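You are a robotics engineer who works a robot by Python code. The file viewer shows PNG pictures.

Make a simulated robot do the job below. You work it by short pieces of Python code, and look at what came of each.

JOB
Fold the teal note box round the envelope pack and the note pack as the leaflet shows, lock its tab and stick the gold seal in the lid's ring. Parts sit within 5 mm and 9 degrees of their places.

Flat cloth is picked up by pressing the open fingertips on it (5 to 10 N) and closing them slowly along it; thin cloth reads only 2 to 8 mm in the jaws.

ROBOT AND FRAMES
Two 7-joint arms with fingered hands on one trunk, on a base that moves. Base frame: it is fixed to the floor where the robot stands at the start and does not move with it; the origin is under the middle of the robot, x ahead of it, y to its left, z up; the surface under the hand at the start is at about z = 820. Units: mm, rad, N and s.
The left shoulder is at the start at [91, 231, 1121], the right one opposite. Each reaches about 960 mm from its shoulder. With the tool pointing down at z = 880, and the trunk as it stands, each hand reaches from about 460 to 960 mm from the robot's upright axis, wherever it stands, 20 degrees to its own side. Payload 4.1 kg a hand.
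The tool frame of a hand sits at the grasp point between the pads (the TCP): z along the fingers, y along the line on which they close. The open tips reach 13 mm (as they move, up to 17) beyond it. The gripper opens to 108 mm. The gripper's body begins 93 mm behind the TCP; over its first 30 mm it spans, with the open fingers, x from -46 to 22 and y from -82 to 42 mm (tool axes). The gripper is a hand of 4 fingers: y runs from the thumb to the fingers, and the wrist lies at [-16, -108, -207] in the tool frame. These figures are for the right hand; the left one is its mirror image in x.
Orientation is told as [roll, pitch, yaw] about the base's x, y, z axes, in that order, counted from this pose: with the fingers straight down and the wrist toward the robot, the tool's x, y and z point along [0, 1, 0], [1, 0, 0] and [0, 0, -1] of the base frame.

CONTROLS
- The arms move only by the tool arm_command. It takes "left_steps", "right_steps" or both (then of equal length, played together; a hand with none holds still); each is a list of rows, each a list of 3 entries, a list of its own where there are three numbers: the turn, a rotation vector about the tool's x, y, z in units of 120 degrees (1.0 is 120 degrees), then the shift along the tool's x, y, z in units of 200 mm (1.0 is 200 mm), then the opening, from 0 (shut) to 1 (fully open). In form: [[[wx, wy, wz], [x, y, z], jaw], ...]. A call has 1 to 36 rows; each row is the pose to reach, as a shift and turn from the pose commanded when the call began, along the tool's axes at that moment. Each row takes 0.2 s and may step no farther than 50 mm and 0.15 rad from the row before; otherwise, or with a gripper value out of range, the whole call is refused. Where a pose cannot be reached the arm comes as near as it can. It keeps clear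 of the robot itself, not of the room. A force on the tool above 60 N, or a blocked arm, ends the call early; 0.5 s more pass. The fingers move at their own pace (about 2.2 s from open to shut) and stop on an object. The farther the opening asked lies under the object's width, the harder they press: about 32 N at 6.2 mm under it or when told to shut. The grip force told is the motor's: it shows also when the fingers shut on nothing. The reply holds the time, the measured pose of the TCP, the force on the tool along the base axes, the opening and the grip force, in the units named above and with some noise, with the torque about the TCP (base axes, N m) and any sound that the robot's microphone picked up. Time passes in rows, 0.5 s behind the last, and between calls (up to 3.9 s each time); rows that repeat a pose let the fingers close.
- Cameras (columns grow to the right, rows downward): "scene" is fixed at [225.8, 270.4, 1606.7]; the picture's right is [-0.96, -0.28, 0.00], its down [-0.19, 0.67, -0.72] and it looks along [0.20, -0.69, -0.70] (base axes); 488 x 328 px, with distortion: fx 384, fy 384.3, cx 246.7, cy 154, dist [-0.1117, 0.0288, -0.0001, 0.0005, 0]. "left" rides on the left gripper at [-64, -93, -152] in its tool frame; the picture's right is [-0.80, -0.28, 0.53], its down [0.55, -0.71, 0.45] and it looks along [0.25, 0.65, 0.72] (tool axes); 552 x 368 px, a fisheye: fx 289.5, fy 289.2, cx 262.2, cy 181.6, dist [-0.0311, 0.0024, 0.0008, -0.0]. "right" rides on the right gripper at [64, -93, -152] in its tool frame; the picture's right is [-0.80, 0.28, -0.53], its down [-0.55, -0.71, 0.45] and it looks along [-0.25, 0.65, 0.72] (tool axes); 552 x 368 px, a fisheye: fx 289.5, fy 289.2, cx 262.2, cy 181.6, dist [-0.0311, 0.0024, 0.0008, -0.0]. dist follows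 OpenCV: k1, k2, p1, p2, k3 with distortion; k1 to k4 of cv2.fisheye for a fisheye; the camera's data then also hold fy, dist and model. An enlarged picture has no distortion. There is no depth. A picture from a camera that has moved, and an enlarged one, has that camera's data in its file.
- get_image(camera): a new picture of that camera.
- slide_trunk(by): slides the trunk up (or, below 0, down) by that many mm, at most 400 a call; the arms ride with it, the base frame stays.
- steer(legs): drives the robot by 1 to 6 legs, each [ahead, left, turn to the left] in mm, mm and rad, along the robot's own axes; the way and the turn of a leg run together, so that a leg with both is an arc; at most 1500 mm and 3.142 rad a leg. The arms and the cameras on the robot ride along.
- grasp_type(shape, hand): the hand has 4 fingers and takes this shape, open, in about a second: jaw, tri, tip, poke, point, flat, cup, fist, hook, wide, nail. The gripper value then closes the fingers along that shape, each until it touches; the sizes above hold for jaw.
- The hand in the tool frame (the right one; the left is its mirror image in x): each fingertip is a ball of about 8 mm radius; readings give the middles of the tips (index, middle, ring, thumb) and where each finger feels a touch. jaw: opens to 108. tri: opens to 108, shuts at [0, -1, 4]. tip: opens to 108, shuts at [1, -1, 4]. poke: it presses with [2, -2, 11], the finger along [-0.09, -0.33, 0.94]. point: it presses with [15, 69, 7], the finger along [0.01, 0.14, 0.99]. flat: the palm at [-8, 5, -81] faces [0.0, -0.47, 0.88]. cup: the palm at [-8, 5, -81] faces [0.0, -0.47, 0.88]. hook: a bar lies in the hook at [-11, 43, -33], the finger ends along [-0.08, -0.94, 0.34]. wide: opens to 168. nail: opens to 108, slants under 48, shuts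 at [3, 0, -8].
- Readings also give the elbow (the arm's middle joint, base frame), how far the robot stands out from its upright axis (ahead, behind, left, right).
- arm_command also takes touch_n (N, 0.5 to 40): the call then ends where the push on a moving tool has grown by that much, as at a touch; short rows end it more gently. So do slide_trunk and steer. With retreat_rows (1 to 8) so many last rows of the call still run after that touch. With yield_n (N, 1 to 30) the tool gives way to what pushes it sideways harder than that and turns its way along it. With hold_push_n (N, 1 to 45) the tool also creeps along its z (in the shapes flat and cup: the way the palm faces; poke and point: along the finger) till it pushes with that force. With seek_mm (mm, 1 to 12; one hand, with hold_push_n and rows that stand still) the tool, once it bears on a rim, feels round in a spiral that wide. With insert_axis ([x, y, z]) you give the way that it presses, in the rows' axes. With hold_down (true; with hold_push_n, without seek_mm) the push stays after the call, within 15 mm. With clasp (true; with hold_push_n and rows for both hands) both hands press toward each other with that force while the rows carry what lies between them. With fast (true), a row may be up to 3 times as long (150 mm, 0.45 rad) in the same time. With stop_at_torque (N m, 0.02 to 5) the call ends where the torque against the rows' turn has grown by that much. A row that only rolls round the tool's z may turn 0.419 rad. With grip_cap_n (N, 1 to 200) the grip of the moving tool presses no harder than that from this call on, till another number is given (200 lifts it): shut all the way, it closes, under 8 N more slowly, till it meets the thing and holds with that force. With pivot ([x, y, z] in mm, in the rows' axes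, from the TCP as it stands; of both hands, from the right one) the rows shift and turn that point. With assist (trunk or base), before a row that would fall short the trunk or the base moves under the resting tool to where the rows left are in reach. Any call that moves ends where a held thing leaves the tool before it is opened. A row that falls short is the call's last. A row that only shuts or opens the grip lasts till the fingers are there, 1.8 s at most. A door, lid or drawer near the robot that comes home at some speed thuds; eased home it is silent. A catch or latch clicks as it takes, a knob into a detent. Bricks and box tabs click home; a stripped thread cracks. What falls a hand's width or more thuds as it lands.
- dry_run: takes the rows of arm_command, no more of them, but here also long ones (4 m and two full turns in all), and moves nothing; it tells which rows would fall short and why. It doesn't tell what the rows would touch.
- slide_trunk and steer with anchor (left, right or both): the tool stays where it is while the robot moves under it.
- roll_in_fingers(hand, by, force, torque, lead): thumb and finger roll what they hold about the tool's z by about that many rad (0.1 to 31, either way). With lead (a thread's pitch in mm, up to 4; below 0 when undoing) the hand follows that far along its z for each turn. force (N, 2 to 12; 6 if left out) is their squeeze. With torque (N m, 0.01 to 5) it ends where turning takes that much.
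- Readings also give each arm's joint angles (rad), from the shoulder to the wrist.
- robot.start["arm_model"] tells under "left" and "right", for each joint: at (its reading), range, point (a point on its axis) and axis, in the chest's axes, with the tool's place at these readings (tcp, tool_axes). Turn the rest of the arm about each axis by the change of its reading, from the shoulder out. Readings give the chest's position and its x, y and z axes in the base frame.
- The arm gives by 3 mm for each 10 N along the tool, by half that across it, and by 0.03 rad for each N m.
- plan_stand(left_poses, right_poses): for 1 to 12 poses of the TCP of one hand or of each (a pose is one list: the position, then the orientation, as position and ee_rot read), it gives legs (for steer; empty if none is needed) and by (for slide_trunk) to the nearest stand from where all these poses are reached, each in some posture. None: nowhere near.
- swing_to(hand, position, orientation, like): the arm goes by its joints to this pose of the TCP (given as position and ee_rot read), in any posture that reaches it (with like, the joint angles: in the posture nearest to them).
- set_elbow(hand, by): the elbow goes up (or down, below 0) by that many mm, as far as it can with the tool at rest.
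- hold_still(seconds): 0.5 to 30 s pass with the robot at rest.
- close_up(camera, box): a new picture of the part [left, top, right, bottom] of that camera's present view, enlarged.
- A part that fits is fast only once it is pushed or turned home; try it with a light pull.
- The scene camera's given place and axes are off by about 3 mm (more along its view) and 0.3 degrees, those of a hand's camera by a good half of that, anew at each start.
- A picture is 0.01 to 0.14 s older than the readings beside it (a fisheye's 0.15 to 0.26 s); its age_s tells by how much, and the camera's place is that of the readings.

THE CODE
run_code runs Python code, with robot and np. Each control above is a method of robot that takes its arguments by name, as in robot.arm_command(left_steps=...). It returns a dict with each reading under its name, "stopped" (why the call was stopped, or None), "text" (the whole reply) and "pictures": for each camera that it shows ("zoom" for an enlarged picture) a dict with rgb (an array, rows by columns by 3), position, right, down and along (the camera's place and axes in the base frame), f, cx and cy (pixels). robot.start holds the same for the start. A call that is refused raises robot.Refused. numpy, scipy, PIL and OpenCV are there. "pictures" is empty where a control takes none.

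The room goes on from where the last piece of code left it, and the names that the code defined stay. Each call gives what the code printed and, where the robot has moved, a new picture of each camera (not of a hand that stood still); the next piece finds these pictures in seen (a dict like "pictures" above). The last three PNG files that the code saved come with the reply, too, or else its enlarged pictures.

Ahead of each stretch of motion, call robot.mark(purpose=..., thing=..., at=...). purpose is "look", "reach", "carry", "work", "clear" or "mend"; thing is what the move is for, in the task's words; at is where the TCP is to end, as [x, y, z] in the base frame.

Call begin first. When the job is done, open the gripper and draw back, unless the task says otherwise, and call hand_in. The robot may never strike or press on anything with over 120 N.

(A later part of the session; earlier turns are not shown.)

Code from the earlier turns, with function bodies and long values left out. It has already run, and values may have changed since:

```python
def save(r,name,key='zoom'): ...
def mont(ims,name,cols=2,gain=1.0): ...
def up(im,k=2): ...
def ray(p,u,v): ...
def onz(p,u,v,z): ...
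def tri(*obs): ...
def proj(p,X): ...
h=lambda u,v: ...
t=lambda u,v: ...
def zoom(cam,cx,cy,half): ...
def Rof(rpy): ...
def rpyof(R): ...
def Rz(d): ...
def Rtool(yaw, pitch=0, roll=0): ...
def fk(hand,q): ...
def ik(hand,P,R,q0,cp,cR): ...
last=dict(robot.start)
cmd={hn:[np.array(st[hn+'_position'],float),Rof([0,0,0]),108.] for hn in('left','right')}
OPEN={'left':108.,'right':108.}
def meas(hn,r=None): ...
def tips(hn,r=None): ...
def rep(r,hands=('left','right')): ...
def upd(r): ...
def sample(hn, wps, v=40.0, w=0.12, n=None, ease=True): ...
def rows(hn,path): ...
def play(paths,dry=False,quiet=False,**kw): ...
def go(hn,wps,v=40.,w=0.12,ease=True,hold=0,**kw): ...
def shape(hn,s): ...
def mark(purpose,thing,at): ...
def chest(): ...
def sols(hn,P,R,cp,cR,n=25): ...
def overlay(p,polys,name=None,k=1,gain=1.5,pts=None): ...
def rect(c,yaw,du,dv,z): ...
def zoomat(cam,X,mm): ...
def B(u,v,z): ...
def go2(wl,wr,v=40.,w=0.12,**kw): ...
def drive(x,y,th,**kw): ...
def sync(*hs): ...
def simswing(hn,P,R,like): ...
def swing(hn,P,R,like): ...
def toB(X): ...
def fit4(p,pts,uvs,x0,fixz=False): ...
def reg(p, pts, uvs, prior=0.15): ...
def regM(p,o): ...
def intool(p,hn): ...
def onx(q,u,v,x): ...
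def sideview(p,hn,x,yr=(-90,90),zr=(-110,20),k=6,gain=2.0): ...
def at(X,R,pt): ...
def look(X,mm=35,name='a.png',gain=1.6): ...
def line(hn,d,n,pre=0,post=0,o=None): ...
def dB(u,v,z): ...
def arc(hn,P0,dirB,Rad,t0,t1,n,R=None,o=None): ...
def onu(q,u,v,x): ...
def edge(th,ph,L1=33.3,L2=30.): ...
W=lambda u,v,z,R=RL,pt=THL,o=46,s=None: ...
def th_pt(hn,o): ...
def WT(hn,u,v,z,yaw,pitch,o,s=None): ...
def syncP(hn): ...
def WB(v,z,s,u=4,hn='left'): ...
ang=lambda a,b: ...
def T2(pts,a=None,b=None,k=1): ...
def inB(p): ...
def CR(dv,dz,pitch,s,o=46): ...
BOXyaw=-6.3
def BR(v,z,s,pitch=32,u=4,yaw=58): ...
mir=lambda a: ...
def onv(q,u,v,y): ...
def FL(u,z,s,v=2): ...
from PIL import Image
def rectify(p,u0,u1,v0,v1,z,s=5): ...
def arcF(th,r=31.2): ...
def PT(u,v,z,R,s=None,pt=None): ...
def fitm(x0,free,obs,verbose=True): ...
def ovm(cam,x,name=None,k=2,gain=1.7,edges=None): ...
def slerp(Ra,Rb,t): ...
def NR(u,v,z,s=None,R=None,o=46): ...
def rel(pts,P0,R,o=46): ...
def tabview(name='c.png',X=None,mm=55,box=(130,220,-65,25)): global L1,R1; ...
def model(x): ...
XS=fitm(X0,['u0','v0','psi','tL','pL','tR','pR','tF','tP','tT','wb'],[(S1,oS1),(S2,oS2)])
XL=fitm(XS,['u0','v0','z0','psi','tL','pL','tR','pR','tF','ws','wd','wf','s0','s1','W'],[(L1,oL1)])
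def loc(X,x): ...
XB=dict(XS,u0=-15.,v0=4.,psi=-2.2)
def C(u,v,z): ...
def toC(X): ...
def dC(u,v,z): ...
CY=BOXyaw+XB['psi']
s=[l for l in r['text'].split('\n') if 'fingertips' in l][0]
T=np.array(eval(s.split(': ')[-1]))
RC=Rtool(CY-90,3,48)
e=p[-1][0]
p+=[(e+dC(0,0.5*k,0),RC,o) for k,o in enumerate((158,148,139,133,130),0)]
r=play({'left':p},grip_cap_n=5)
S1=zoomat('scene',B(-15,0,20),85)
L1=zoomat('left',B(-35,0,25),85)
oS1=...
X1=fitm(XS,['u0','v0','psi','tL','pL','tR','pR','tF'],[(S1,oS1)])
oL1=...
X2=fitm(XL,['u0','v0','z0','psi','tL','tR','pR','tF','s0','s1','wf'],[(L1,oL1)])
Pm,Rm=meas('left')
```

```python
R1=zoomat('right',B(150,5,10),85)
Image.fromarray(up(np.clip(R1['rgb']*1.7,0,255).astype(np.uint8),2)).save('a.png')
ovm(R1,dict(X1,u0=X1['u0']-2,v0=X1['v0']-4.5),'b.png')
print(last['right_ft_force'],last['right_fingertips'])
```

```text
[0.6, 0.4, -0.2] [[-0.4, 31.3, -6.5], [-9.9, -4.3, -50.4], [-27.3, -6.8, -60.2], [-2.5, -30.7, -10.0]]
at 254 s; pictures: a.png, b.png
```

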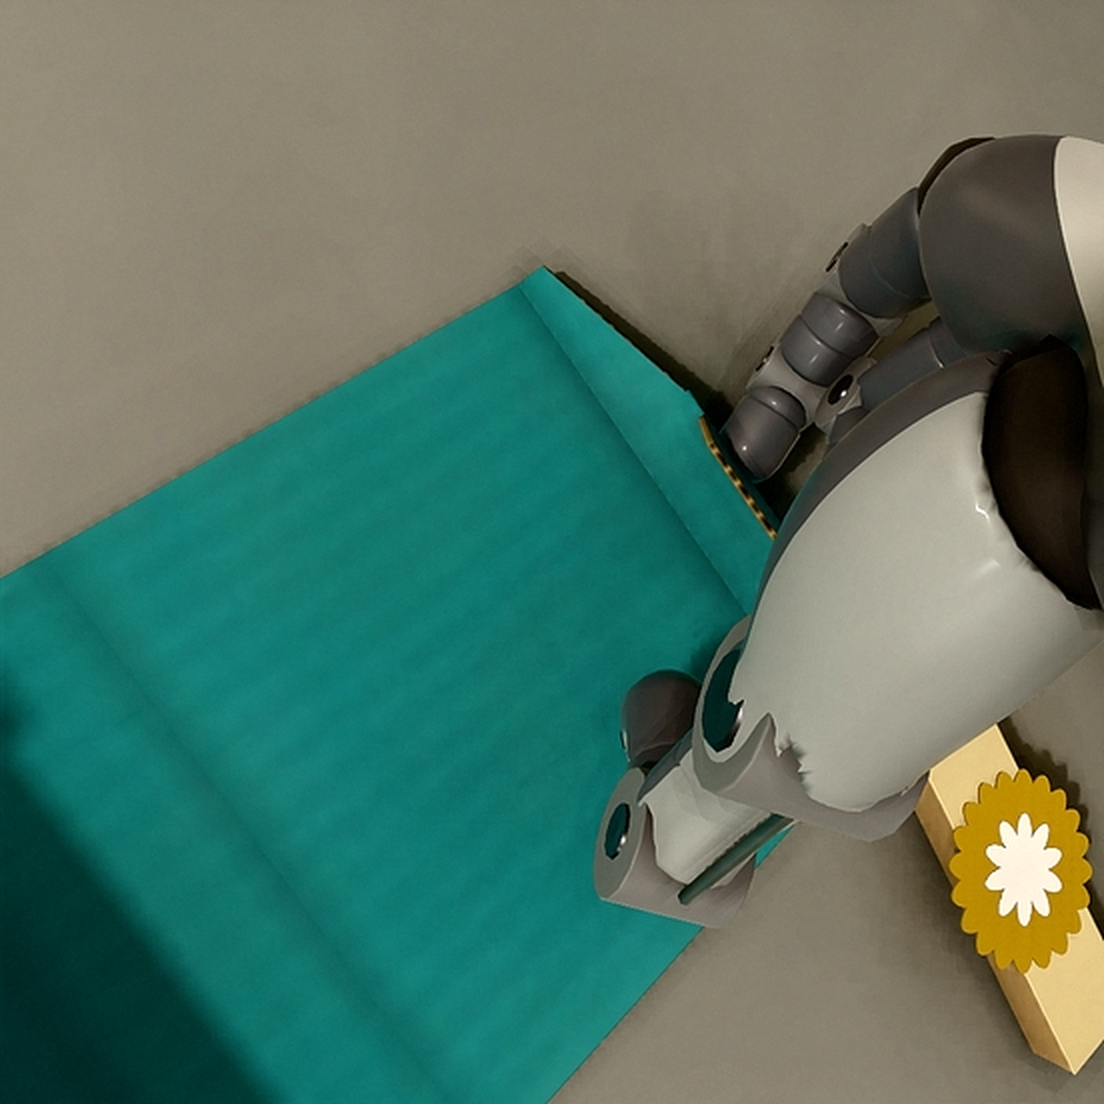

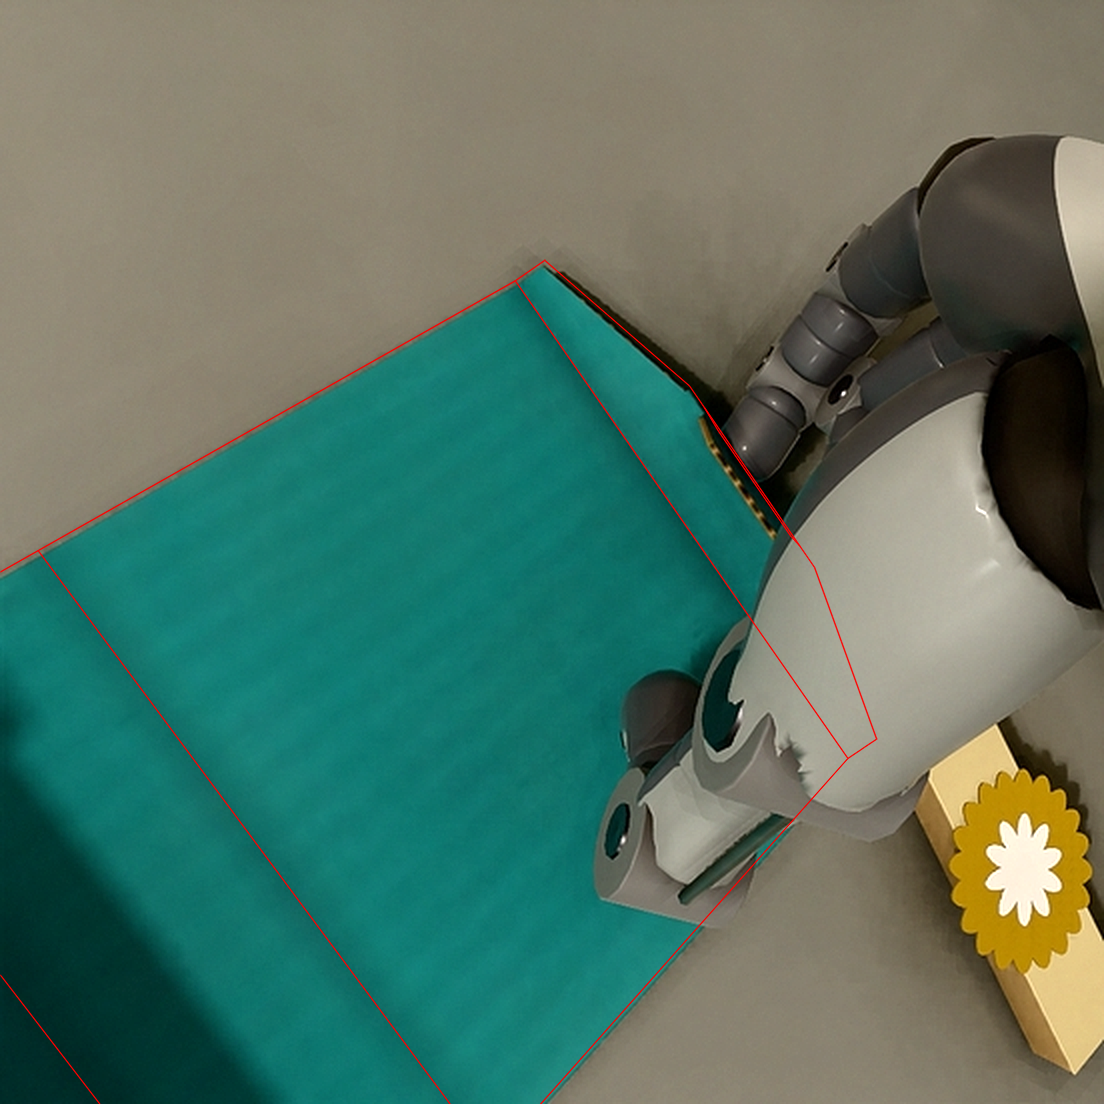

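```python
XB=dict(X1,u0=-9.7,v0=-0.7);CY=BOXyaw+XB['psi']
qR=inB(R1)
print('seal',onz(qR,*h(1021,868),11),'block corners',onz(qR,*h(997,725),10.5),onz(qR,*h(930,772),10.5),onz(qR,*h(1074,1072),10.5),'lipR',model(XB)['lipR'])
IB=np.array(last['right_fingertips'][0],float);print(toC(tips('right')[0]))
def chain(beta,lam=33):
    from scipy.optimize import brentq
    q2=brentq(lambda q:q*(2+34/95*np.cos(np.radians(q)))-beta,0,120);q1=beta-q2
    e=lambda a:np.array([np.cos(np.radians(a)),np.sin(np.radians(a))])
    p1=np.array([45,1.])+34*e(q1);p2=p1+94.2*e(beta);p3=p2+17.5*e(beta+lam)
    return q1,q2,p1,p2,p3,e
for b in(0,10,20,30,40,50,60,75,90,110,130,150,165,180):
    q1,q2,p1,p2,p3,e=chain(b);print(b,round(q1),round(q2),p1,p2,p3,'ball on lid',p2-18*e(b)+8.5*e(b-90))
S2=zoomat('scene',B(165,-65,5),25);mont([S2['rgb']],'b.png',1,1.7)
```

```text
seal [ 170.8 -115.    11. ] block corners [188.3 -91.2  10.5] [168.  -84.6  10.5] [ 151.4 -151.6   10.5] lipR [165.6 -74.    4.9]
[193.2   4.6   8.7]
0 0 0 [79.  1.] [173.2   1. ] [187.9  10.5] ball on lid [155.2  -7.5]
10 6 4 [78.8  4.4] [171.6  20.8] [184.4  32.7] ball on lid [155.3   9.3]
20 12 8 [78.3  7.8] [166.8  40. ] [177.4  54. ] ball on lid [152.8  25.9]
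30 17 13 [77.5 11.1] [159.1  58.2] [167.   73.8] ball on lid [147.7  41.8]
40 23 17 [76.3 14.2] [148.5  74.8] [153.6  91.5] ball on lid [140.2  56.7]
50 29 21 [74.9 17.3] [135.4  89.4] [137.5 106.8] ball on lid [130.4  70.2]
60 34 26 [73.1 20.1] [120.2 101.7] [119.3 119.1] ball on lid [118.6  81.8]
75 42 33 [70.1 23.9] [ 94.5 114.9] [ 89.1 131.6] ball on lid [98.  95.3]
90 50 40 [66.6 27.2] [ 66.6 121.4] [ 57.1 136.1] ball on lid [ 75.1 103.4]
110 61 49 [61.6 30.7] [ 29.4 119.2] [ 15.4 129.7] ball on lid [ 43.5 105.2]
130 70 60 [56.4 33. ] [ -4.1 105.2] [-20.9 110.3] ball on lid [13.9 96.9]
150 79 71 [51.4 34.4] [-30.2  81.5] [-47.7  80.6] ball on lid [-10.3  79.9]
165 85 80 [48.  34.9] [-43.   59.3] [-59.7  53.8] ball on lid [-23.4  62.8]
180 90 90 [45. 35.] [-49.2  35. ] [-63.9  25.5] ball on lid [-31.2  43.5]
at 254 s; pictures: b.png
```

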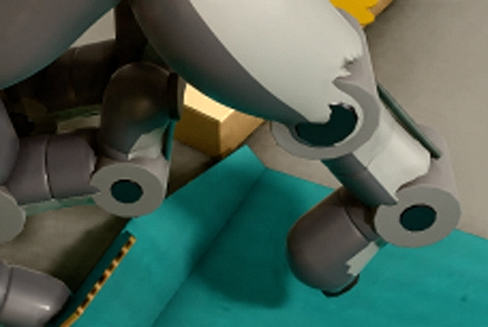

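```python
def RI(u,v,z,yaw,pitch,s=None,o=46,ib=None):
    R=Rtool(CY+yaw,pitch);return (at(C(u,v,z),R,IB if ib is None else ib),R,o)+((s,) if s else ())
y0=BOXyaw+20-CY;print(y0)
syncP('right')
wps=[RI(192.5,4.6,13,y0,-16,3),RI(189.6,4.6,30.5,y0,-16,8),RI(182.5,5,52,y0+2,-16,13),RI(172,5,71.5,y0+5,-16,13),RI(158.5,5,89,y0+8,-16,13)]
mark('work','lid',wps[-1][0])
r=go('right',wps)
print(toC(tips('right')[0]),last['left_ft_force'],last['left_opening'])
S2=zoomat('scene',C(110,0,60),100);Image.fromarray(up(np.clip(S2['rgb']*1.7,0,255).astype(np.uint8),2)).save('a.png')
```

```text
23.591754568579823
t 256.1 stopped None
right [429.2, -494.3, 910.7] rot [-0.1 15.5 21.6] F [1.1, -0.7, 0.1] T [-0.04, -0.02, 0.02] open 47.3 grip 0.0
   tips [[-0.2, 31.3, -7.7], [-9.9, -4.3, -50.4], [-27.3, -6.8, -60.2], [-2.5, -30.7, -10.0]] cmd-meas [3.5 0.7 0.7]
  > left_touch: [[-9.9, 72.2, -5.6], -, -, [5.4, -68.2, -9.1]]
  > right_touch: [[4.1, 26.3, -5.6], -, -, -]
  > right joints allow a turn about the tool's z of: [2.269, -1.396]
[155.4   4.1  89.7] [-1.9, 1.2, 4.0] 143.1
at 256 s; pictures: scene, right, left, a.png
```

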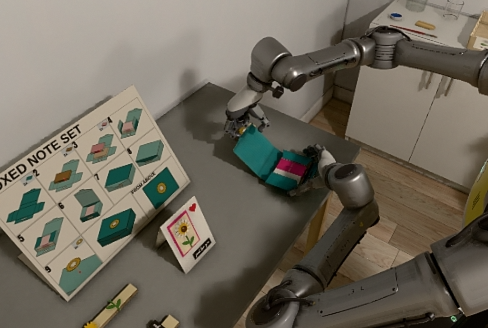

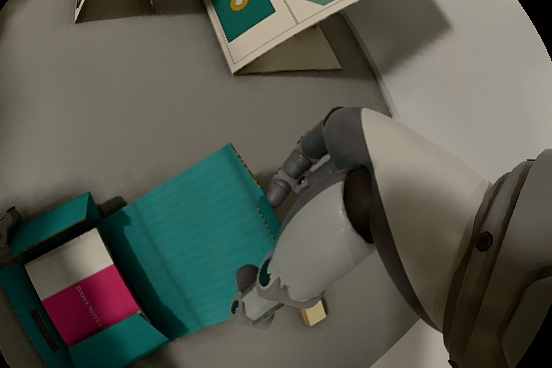

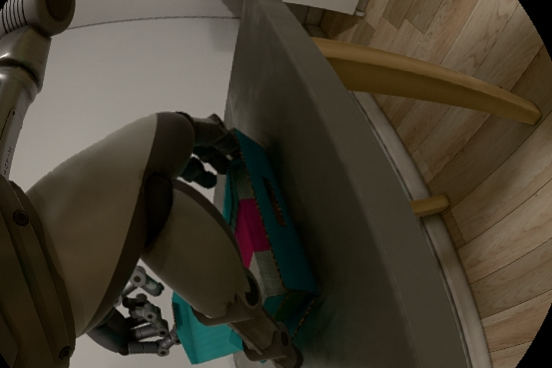

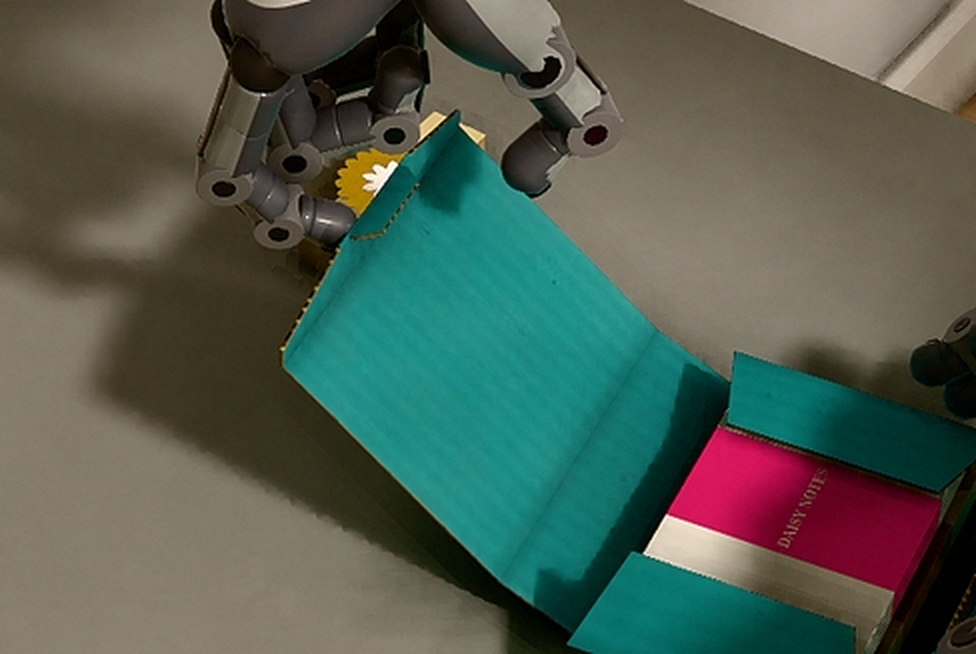

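```python
S1=zoomat('scene',B(-5,0,20),85);Image.fromarray(up(np.clip(S1['rgb']*1.7,0,255).astype(np.uint8),2)).save('a.png')
L1=zoomat('left',B(-35,0,25),85);Image.fromarray(up(np.clip(L1['rgb']*1.7,0,255).astype(np.uint8),2)).save('c.png')
R1=zoomat('right',B(0,0,25),85);Image.fromarray(up(np.clip(R1['rgb']*1.7,0,255).astype(np.uint8),2)).save('b.png')
print([toC(t) for t in tips('left')],last['left_grip_force'])
```

```text
[array([-41.4, -69.3,  18.5]), array([-27.8, -70.3,  31.3]), array([-16.8, -65. ,  44.3]), array([-29.6,  82.8,  25. ])] 5.0
at 256 s; pictures: a.png, c.png, b.png
```

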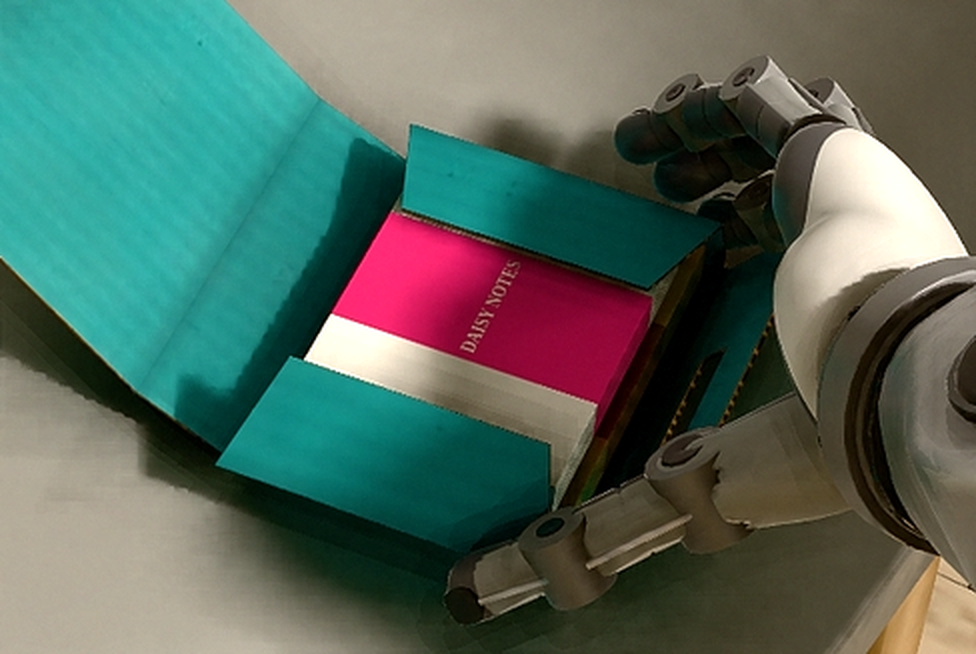

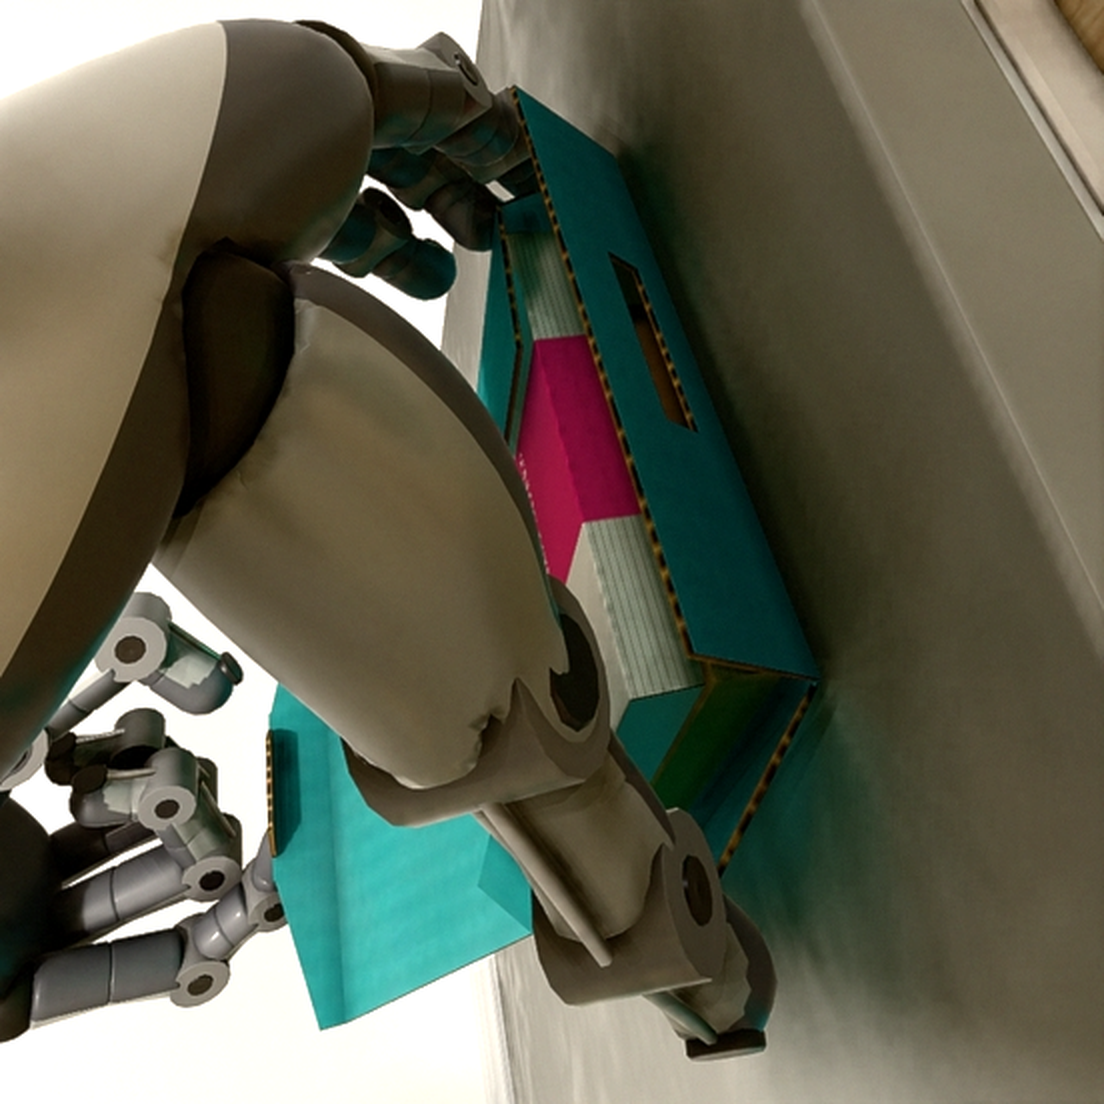

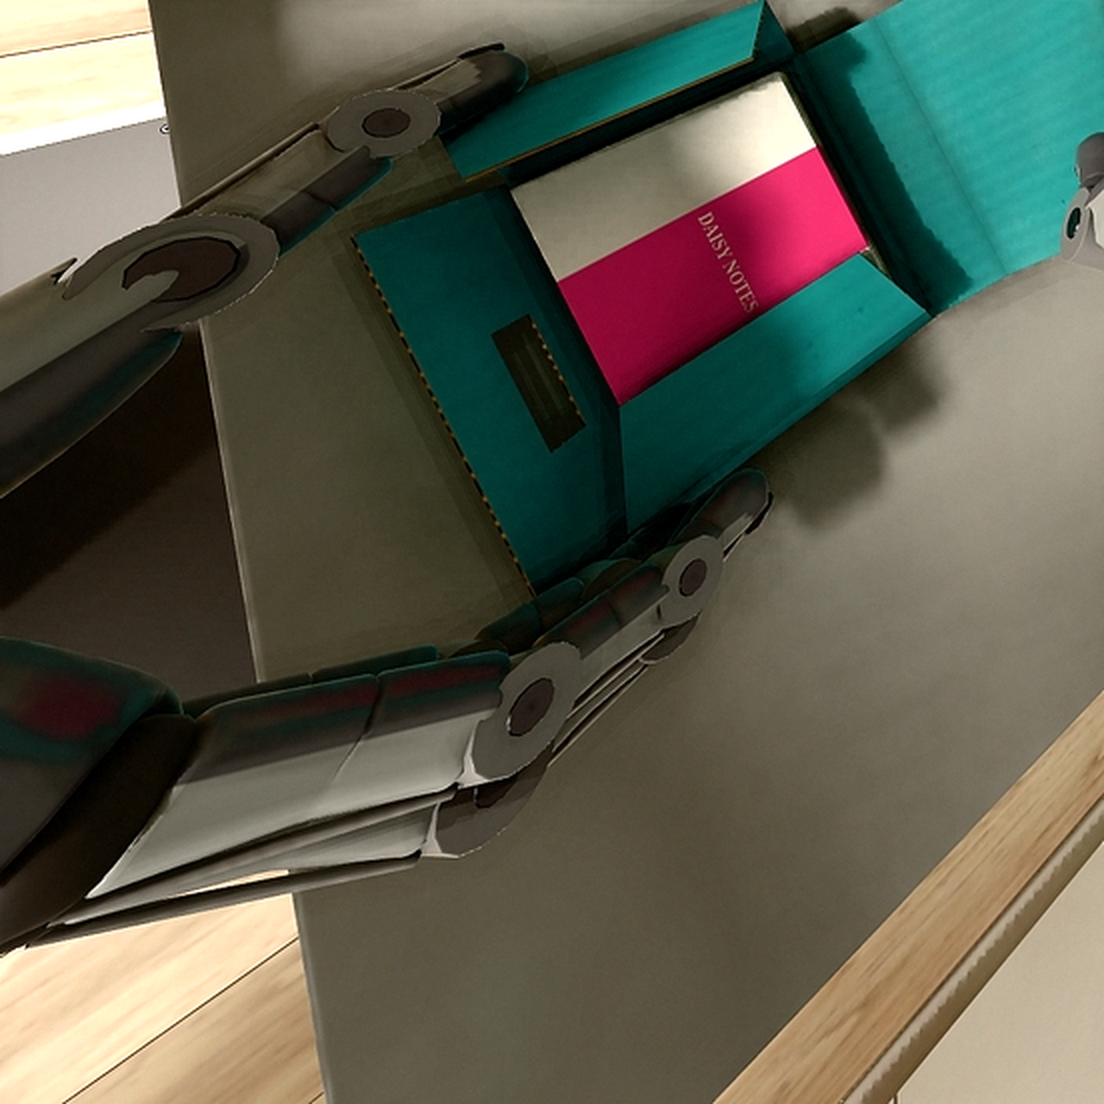

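```python
oS1=dict(dustRB=(401,207),dustRF=(652,288),wallRB=(412,124),wallRF=(722,224),dustLB=(291,355),dustLF=(549,444),wallLB=(217,464),backR=(318,99),backL=(133,391),slot2=(723,353))
X1=fitm(dict(X1,tR=105,tB=20),['u0','v0','psi','tL','pL','tR','pR','tB'],[(S1,oS1)])
oL1=dict(frontL=(690,656),frontR=(514,86),baseFL=(819,679),baseFR=(617,158),wallRF=(498,207),dustRF=(518,345),slot4=(697,432),slot3=(638,269),slot2=(608,252),slot1=(674,425))
X2=fitm(dict(X2,tR=105),['u0','v0','z0','psi','tR','pR','tF'],[(L1,oL1)])
oR1=dict(frontL=(355,238),dustRB=(862,254),dustRF=(619,406),wallRB=(930,315),wallRF=(627,539),dustLB=(752,60),dustLF=(461,176),wallLB=(762,2),backR=(1003,276),slot4=(531,314),slot3=(585,425),slot2=(552,452),slot1=(491,334))
X3=fitm(dict(X1),['u0','v0','z0','psi','tL','pL','tR','pR','tF','s0','s1'],[(R1,oR1)])
qS=inB(S1);qL=inB(L1);qR=inB(R1)
for nm,uv in(('note FL',(512,187)),('note BL',(779,74))): print(nm,loc(onz(qR,*h(*uv),27+X3['z0']),X3))
print('note FL',loc(onz(qL,*h(632,700),27+X2['z0']),X2))
ovm(S1,X1,'a.png');ovm(R1,X3,'b.png');
```

```text
{'u0': -6.6, 'v0': -3.6, 'psi': -3.4, 'tL': 52.3, 'pL': 85.5, 'tR': 112.9, 'pR': 66.6, 'tB': 27.3} rms mm 0.71 res [-0.4 -0.2 -0.6  0.1 -1.  -0.4  0.8  0.1 -0.6  0.   0.7  0.4 -1.2 -0.9  0.9  0.1  0.6  1.5  0.8 -0.7]
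{'u0': -10.4, 'v0': -9.5, 'z0': 0.6, 'psi': -3.2, 'tR': 116.2, 'pR': 61.4, 'tF': 52.3} rms mm 0.56 res [ 0.9  0.   0.2  0.7  0.3  0.  -1.2 -0.7  0.5 -0.9  0.   0.3  0.   0.2 -0.5  0.2  0.4  0.7 -0.7 -0.6]
{'u0': -11.3, 'v0': -8.1, 'z0': -1.1, 'psi': -3.3, 'tL': 48.6, 'pL': 86.0, 'tR': 112.6, 'pR': 70.9, 'tF': 52.3, 's0': 10.2, 's1': 19.3} rms mm 0.91 res [-0.6 -1.  -0.9  0.6  1.8  1.7 -1.8 -0.9 -0.3 -0.7 -0.6 -1.4  0.3  1.2  1.1 -0.8  0.5  0.8 -0.6  0.1  0.6 -0.1 -0.3 -0.   0.5  0.5]
note FL [-35.3  57.   27. ]
note BL [38.4 55.1 27. ]
note FL [-33.1  55.4  27. ]
at 256 s; pictures: a.png, b.png
```

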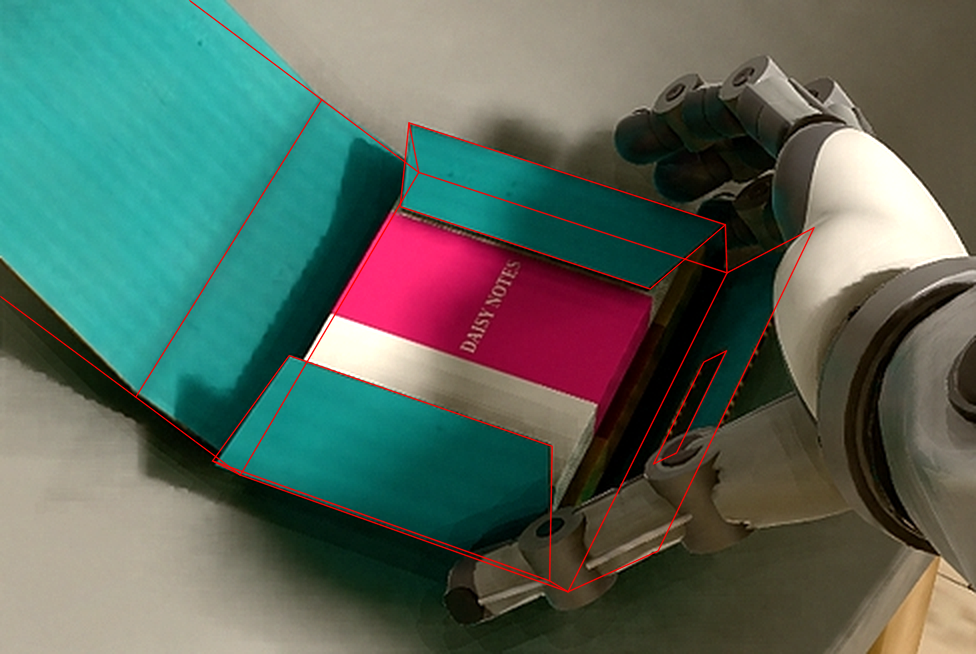

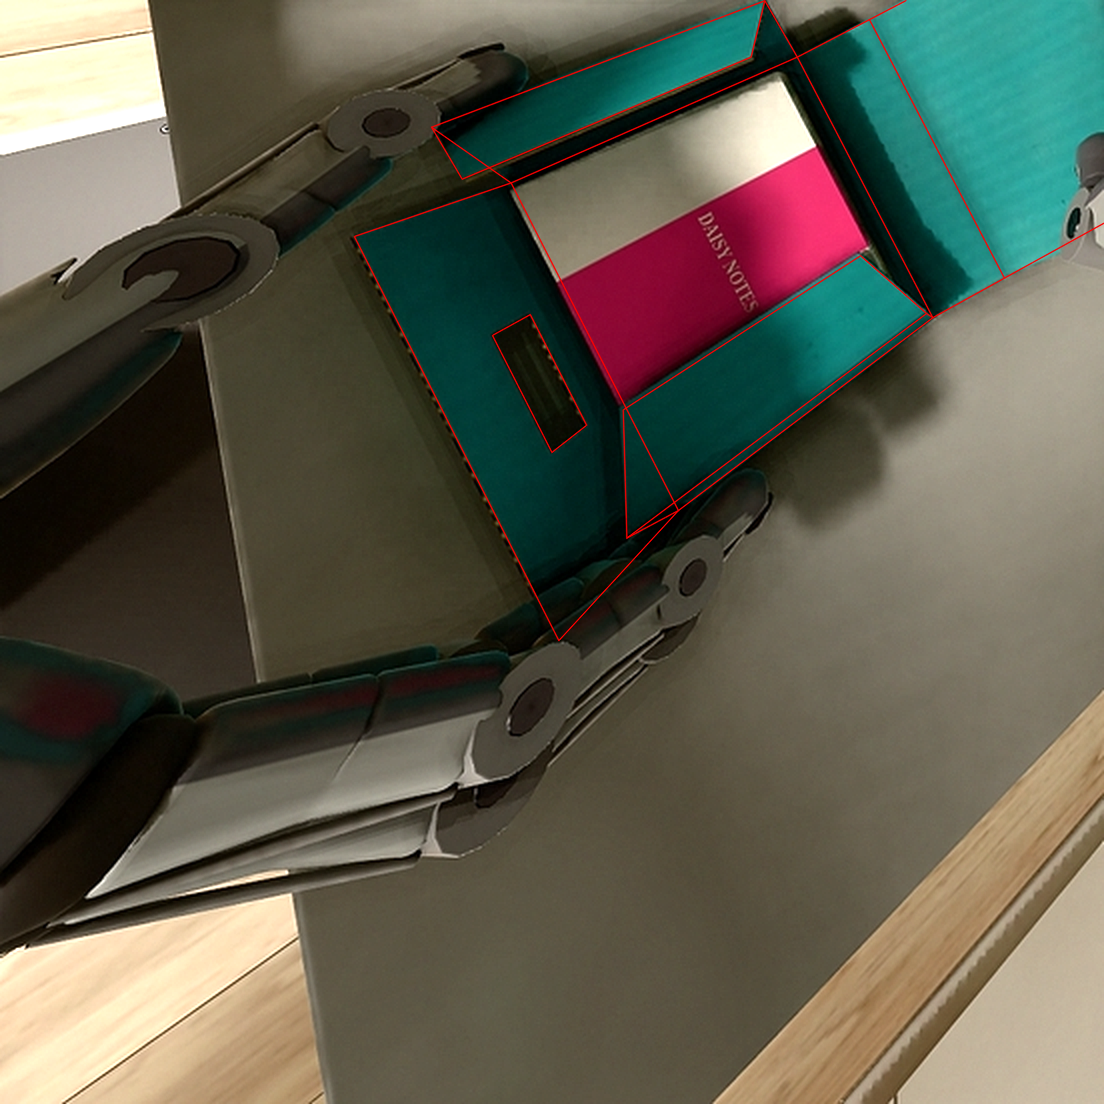

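```python
XB=dict(X1,u0=-10.5,v0=-8.3,psi=-3.3);CY=BOXyaw+XB['psi']
syncP('right');print(toC(tips('right')[0]))
wps=[RI(143,-6,93,40,-15,10),RI(128,-23,96,50,-13,11),RI(112,-31,98.5,62,-11,12),RI(95,-33,101,75,-8,12),RI(76,-33,103.4,88,-5,12)]
pr=sample('right',wps)
pl=[(cmd['left'][0],cmd['left'][1],147.)]*len(pr)
mark('work','lid',wps[-1][0])
r=play({'left':pl,'right':pr})
print(toC(tips('right')[0]),[toC(t) for t in tips('left')])
S2=zoomat('scene',C(40,0,65),110);Image.fromarray(up(np.clip(S2['rgb']*1.7,0,255).astype(np.uint8),2)).save('a.png')
```

```text
[155.7  10.9  89.7]
t 259.2 stopped None
left [275.2, -447.6, 836.3] rot [ 47.   -1.7 -98.8] F [-1.0, 0.5, 2.0] T [0.06, -0.04, -0.03] open 146.9 grip 0.1
   tips [[-8.7, 80.0, -10.0], [10.1, 79.2, -9.3], [27.1, 77.1, -9.3], [10.3, -79.5, -7.3]] cmd-meas [ 1.8 -3.5  0.7]
right [368.8, -543.5, 919.1] rot [-0.1  4.8 78.1] F [0.6, 0.7, 1.2] T [0.03, 0.04, -0.01] open 46.4 grip 0.0
   tips [[-0.7, 29.8, -7.5], [-9.9, -4.3, -50.4], [-27.3, -6.8, -60.2], [-2.5, -30.7, -10.0]] cmd-meas [-2.3 -0.1  0.6]
  > left_touch: [-, [9.8, 72.9, -5.0], -, [1.7, -69.0, -16.6]]
  > right_touch: [[5.6, 47.0, -14.2], -, -, -]
  > left joints allow a turn about the tool's z of: [3.84, -2.094]
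  > right joints allow a turn about the tool's z of: [3.142, -2.618]
[ 78.6 -33.9 104.1] [array([-43.7, -65.4,  19.2]), array([-30.4, -64. ,  32.4]), array([-18.8, -61.4,  44.8]), array([-30.9,  94.6,  26.4])]
at 259 s; pictures: scene, right, left, a.png
```

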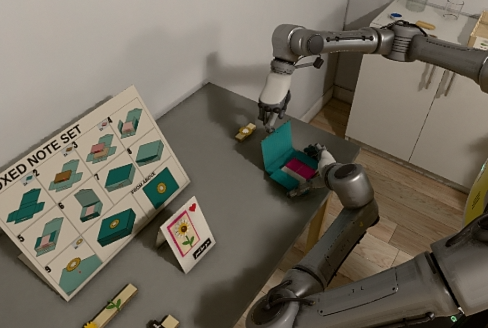

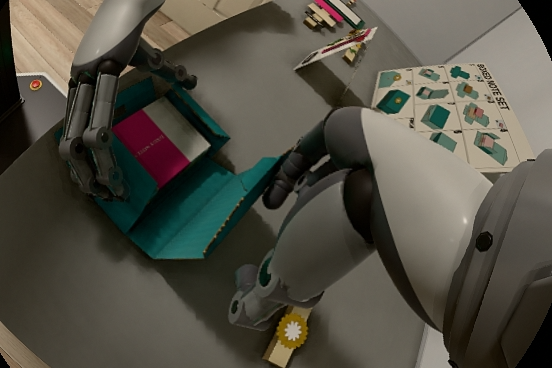

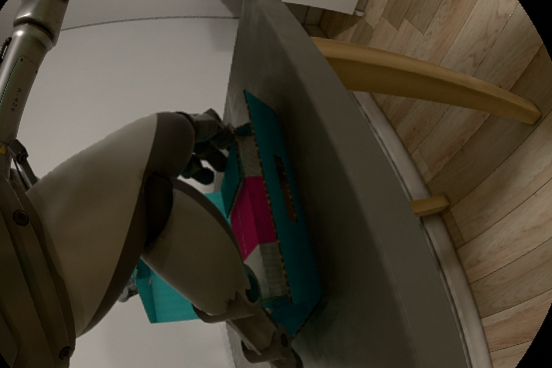

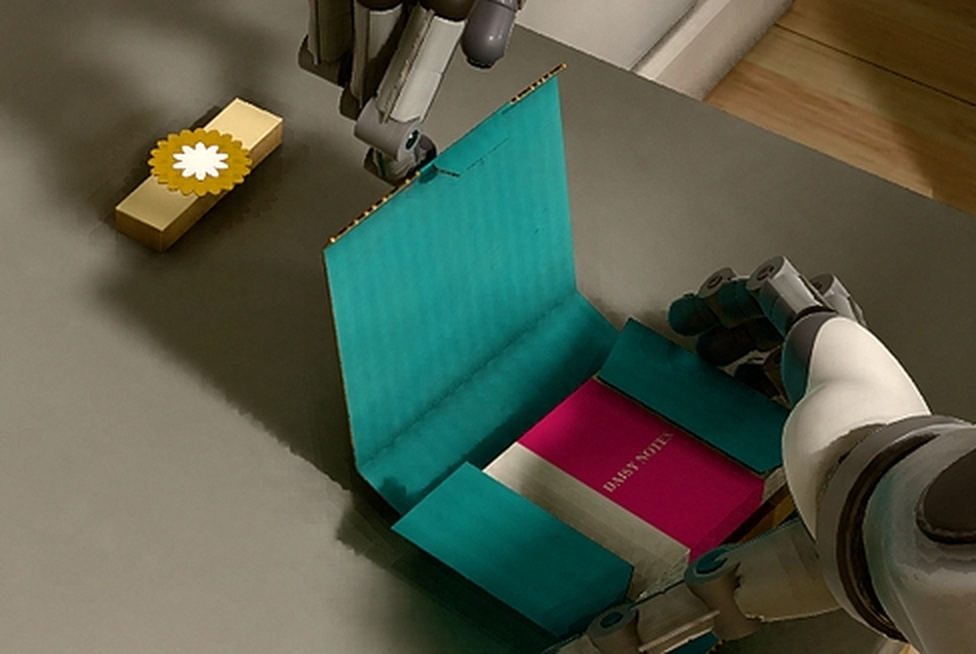

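```python
R1=zoomat('right',C(25,-10,50),110);Image.fromarray(up(np.clip(R1['rgb']*1.9,0,255).astype(np.uint8),2)).save('b.png')
L1=zoomat('left',B(-35,0,25),85);Image.fromarray(up(np.clip(L1['rgb']*1.7,0,255).astype(np.uint8),2)).save('c.png')
```

```text
at 259 s; pictures: b.png, c.png
```

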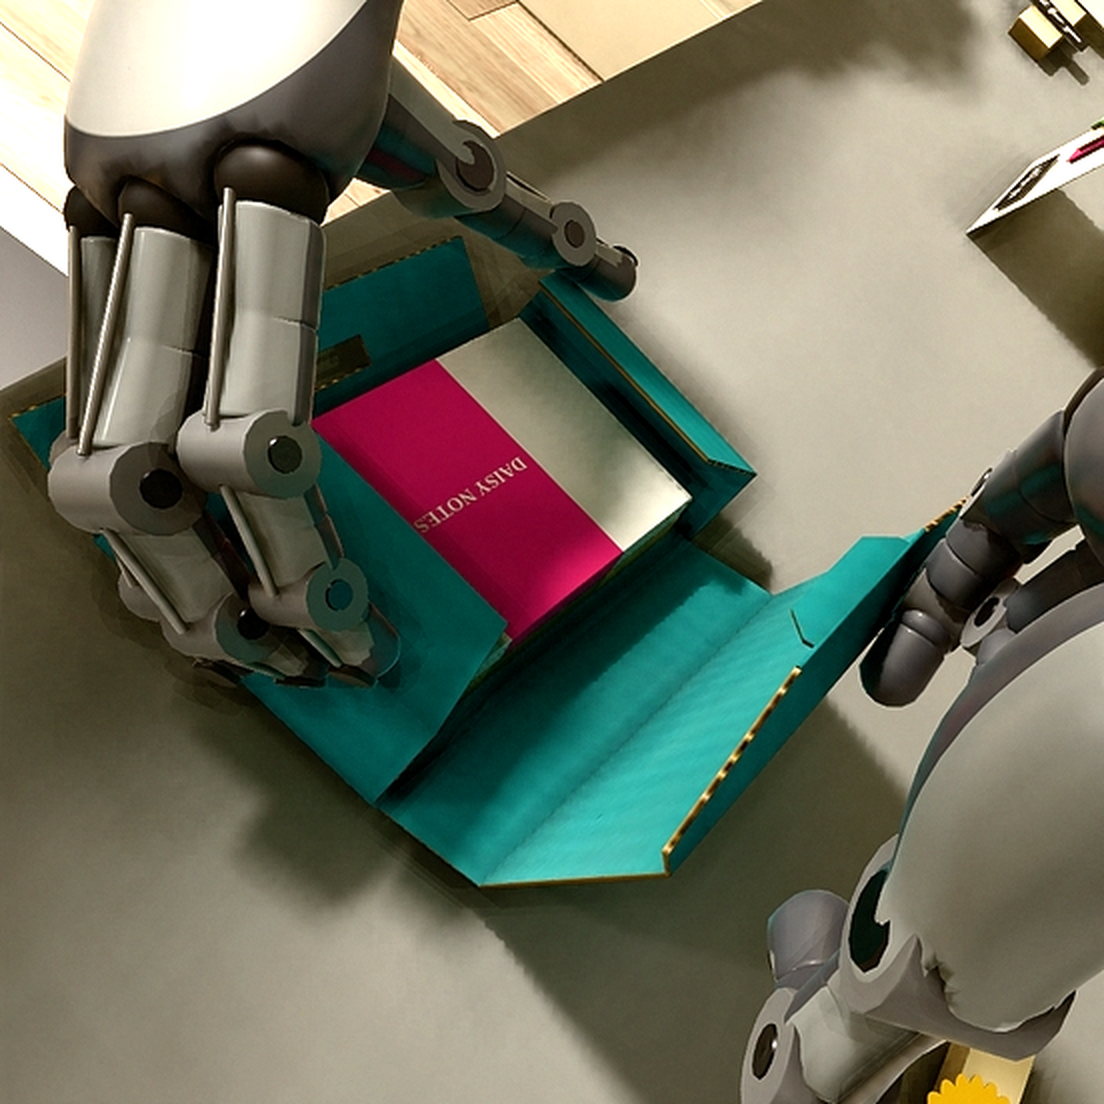

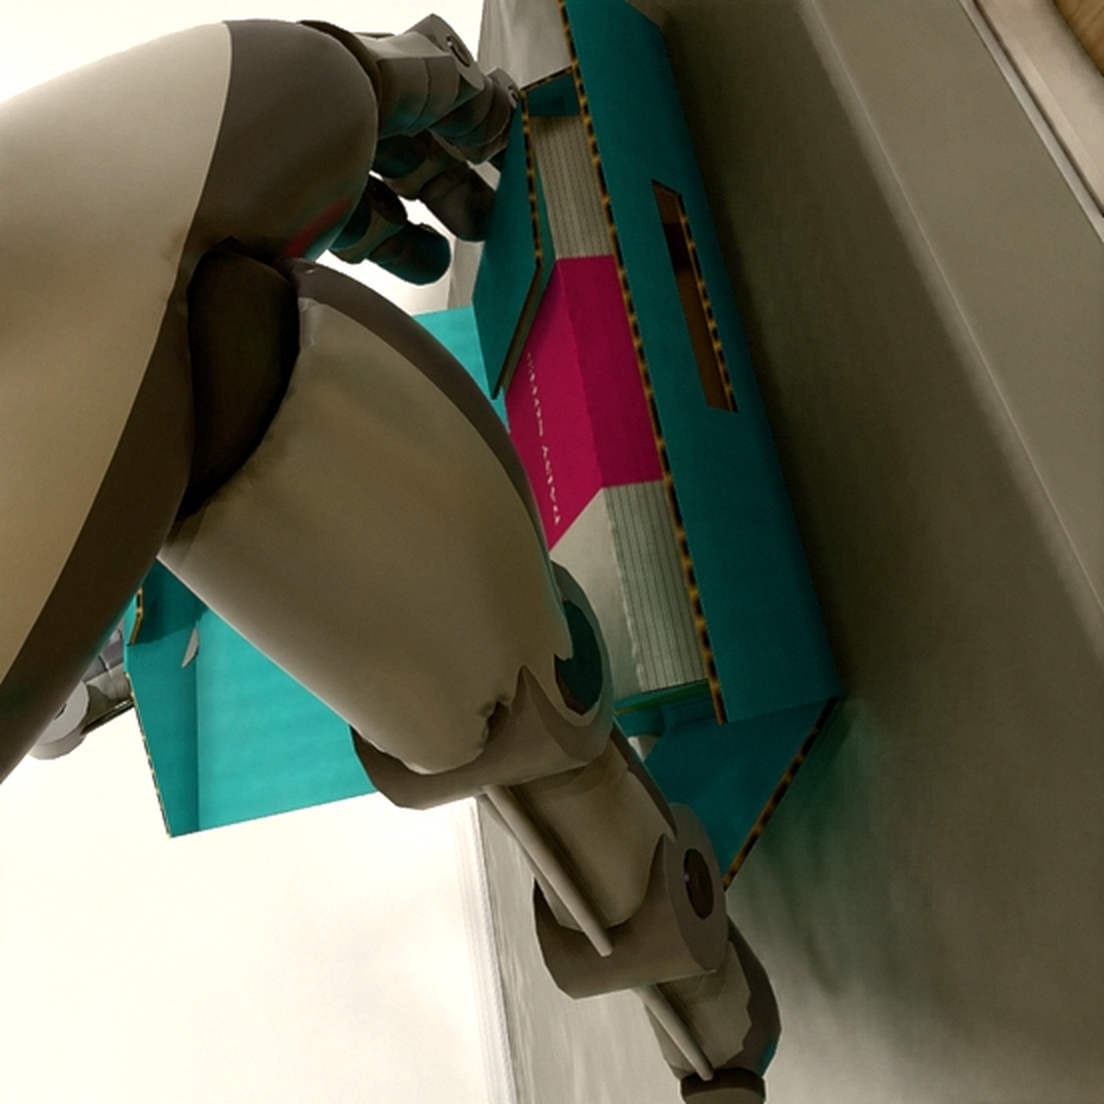

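```python
X0=dict(X1,u0=-22,v0=-15,psi=-22,tB=45,tD=45,tP=35,tT=90,z0=0)
oS=dict(dustRB=(598,377),dustRF=(762,473),wallRB=(632,319),dustLB=(469,461),dustLF=(633,567),wallLB=(392,526),backR=(577,291),backL=(358,469),lidL=(325,250),lidR=(556,77),lipR=(566,64),lipL=(332,238))
X1=fitm(X0,['u0','v0','psi','tL','pL','tR','pR','tB','tD','tP'],[(S2,oS)])
oR=dict(frontL=(461,237),frontR=(11,415),dustRB=(505,622),wallRB=(420,750),baseBR=(378,805),dustLB=(708,462),dustLF=(540,282),wallLB=(756,473),backR=(482,885),backL=(773,595),lidR=(668,875),lipR=(665,852),lipCR=(798,668),slot1=(361,336),slot4=(371,364))
X3=fitm(dict(X1),['u0','v0','z0','psi','tL','pL','tR','pR','tF','tB','tD','tP'],[(R1,oR)])
oL=dict(frontL=(721,723),baseFL=(841,697),baseFR=(663,24),wallRF=(523,91),dustRF=(541,264),dustRB=(496,397),wallRB=(473,302),slot4=(739,412),slot3=(682,193),slot2=(651,178),slot1=(708,408),lidL=(198,833),lipL=(170,836))
X2=fitm(dict(X3),['u0','v0','z0','psi','tR','pR','tF','tD'],[(L1,oL)])
qS=inB(S2);qL=inB(L1);qR=inB(R1)
for nm,uv in(('note FL',(519,318)),('note BL',(692,497)),('band FL',(435,359)),('band BL',(623,551)),('band FR',(311,421)),('band BR',(515,641))): print(nm,loc(onz(qR,*h(*uv),27+X3['z0']),X3))
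for nm,uv in(('note FL',(689,548)),('band FR',(764,482)),('band BL',(517,442)),('band BR',(592,378))): print('S',nm,loc(onz(qS,*h(*uv),27),X1))
ovm(S2,X1,'a.png');ovm(R1,X3,'b.png');ovm(L1,X2,'c.png');
```

```text
{'u0': -32.6, 'v0': -15.0, 'psi': -20.4, 'tL': 45.3, 'pL': 99.8, 'tR': 121.9, 'pR': 57.8, 'tB': 11.5, 'tD': 66.6, 'tP': 35.9} rms mm 0.6 res [-0.2 -0.5  0.2  0.6 -1.1 -0.8 -0.8  0.   0.7  0.3 -0.2 -0.6  1.   0.2  0.4  1.1 -0.4  0.2  0.6 -0.9  0.1 -0.4 -0.2  0.5]
{'u0': -36.4, 'v0': -12.3, 'z0': 0.0, 'psi': -20.1, 'tL': 52.4, 'pL': 92.5, 'tR': 104.9, 'pR': 55.3, 'tF': 48.6, 'tB': 20.2, 'tD': 57.8, 'tP': 43.9} rms mm 0.53 res [-0.2 -0.3  0.2  0.8 -1.4  0.5  1.  -0.7  0.  -0.2  0.6 -0.2 -0.6  0.1  0.8  0.7 -0.7 -0.1 -0.1  0.6  0.2 -0.   0.1 -0.1  0.1 -0.3 -0.4 -0.5  0.5 -0.3]
{'u0': -35.9, 'v0': -13.8, 'z0': 0.5, 'psi': -20.4, 'tR': 116.1, 'pR': 62.6, 'tF': 50.5, 'tD': 60.6} rms mm 0.53 res [ 0.9  0.4  0.4 -0.1 -0.6  0.6  0.8 -0.5  0.3  0.1 -0.3  0.2  0.6 -1.  -0.7  0.1 -0.8  0.2 -0.3  0.1 -0.4 -0.4  0.5 -0.5 -0.5  0.7]
note FL [-36.5  56.   27. ]
note BL [37.3 56.  27. ]
band FL [-36.8  24.9  27. ]
band BL [37.2 24.7 27. ]
band FR [-36.8 -14.2  27. ]
band BR [ 38.2 -17.6  27. ]
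S note FL [-35.8  28.6  27. ]
S band FR [-36.5 -12.8  27. ]
S band BL [36.5 29.1 27. ]
S band BR [ 36.6 -13.   27. ]
at 259 s; pictures: a.png, b.png, c.png
```

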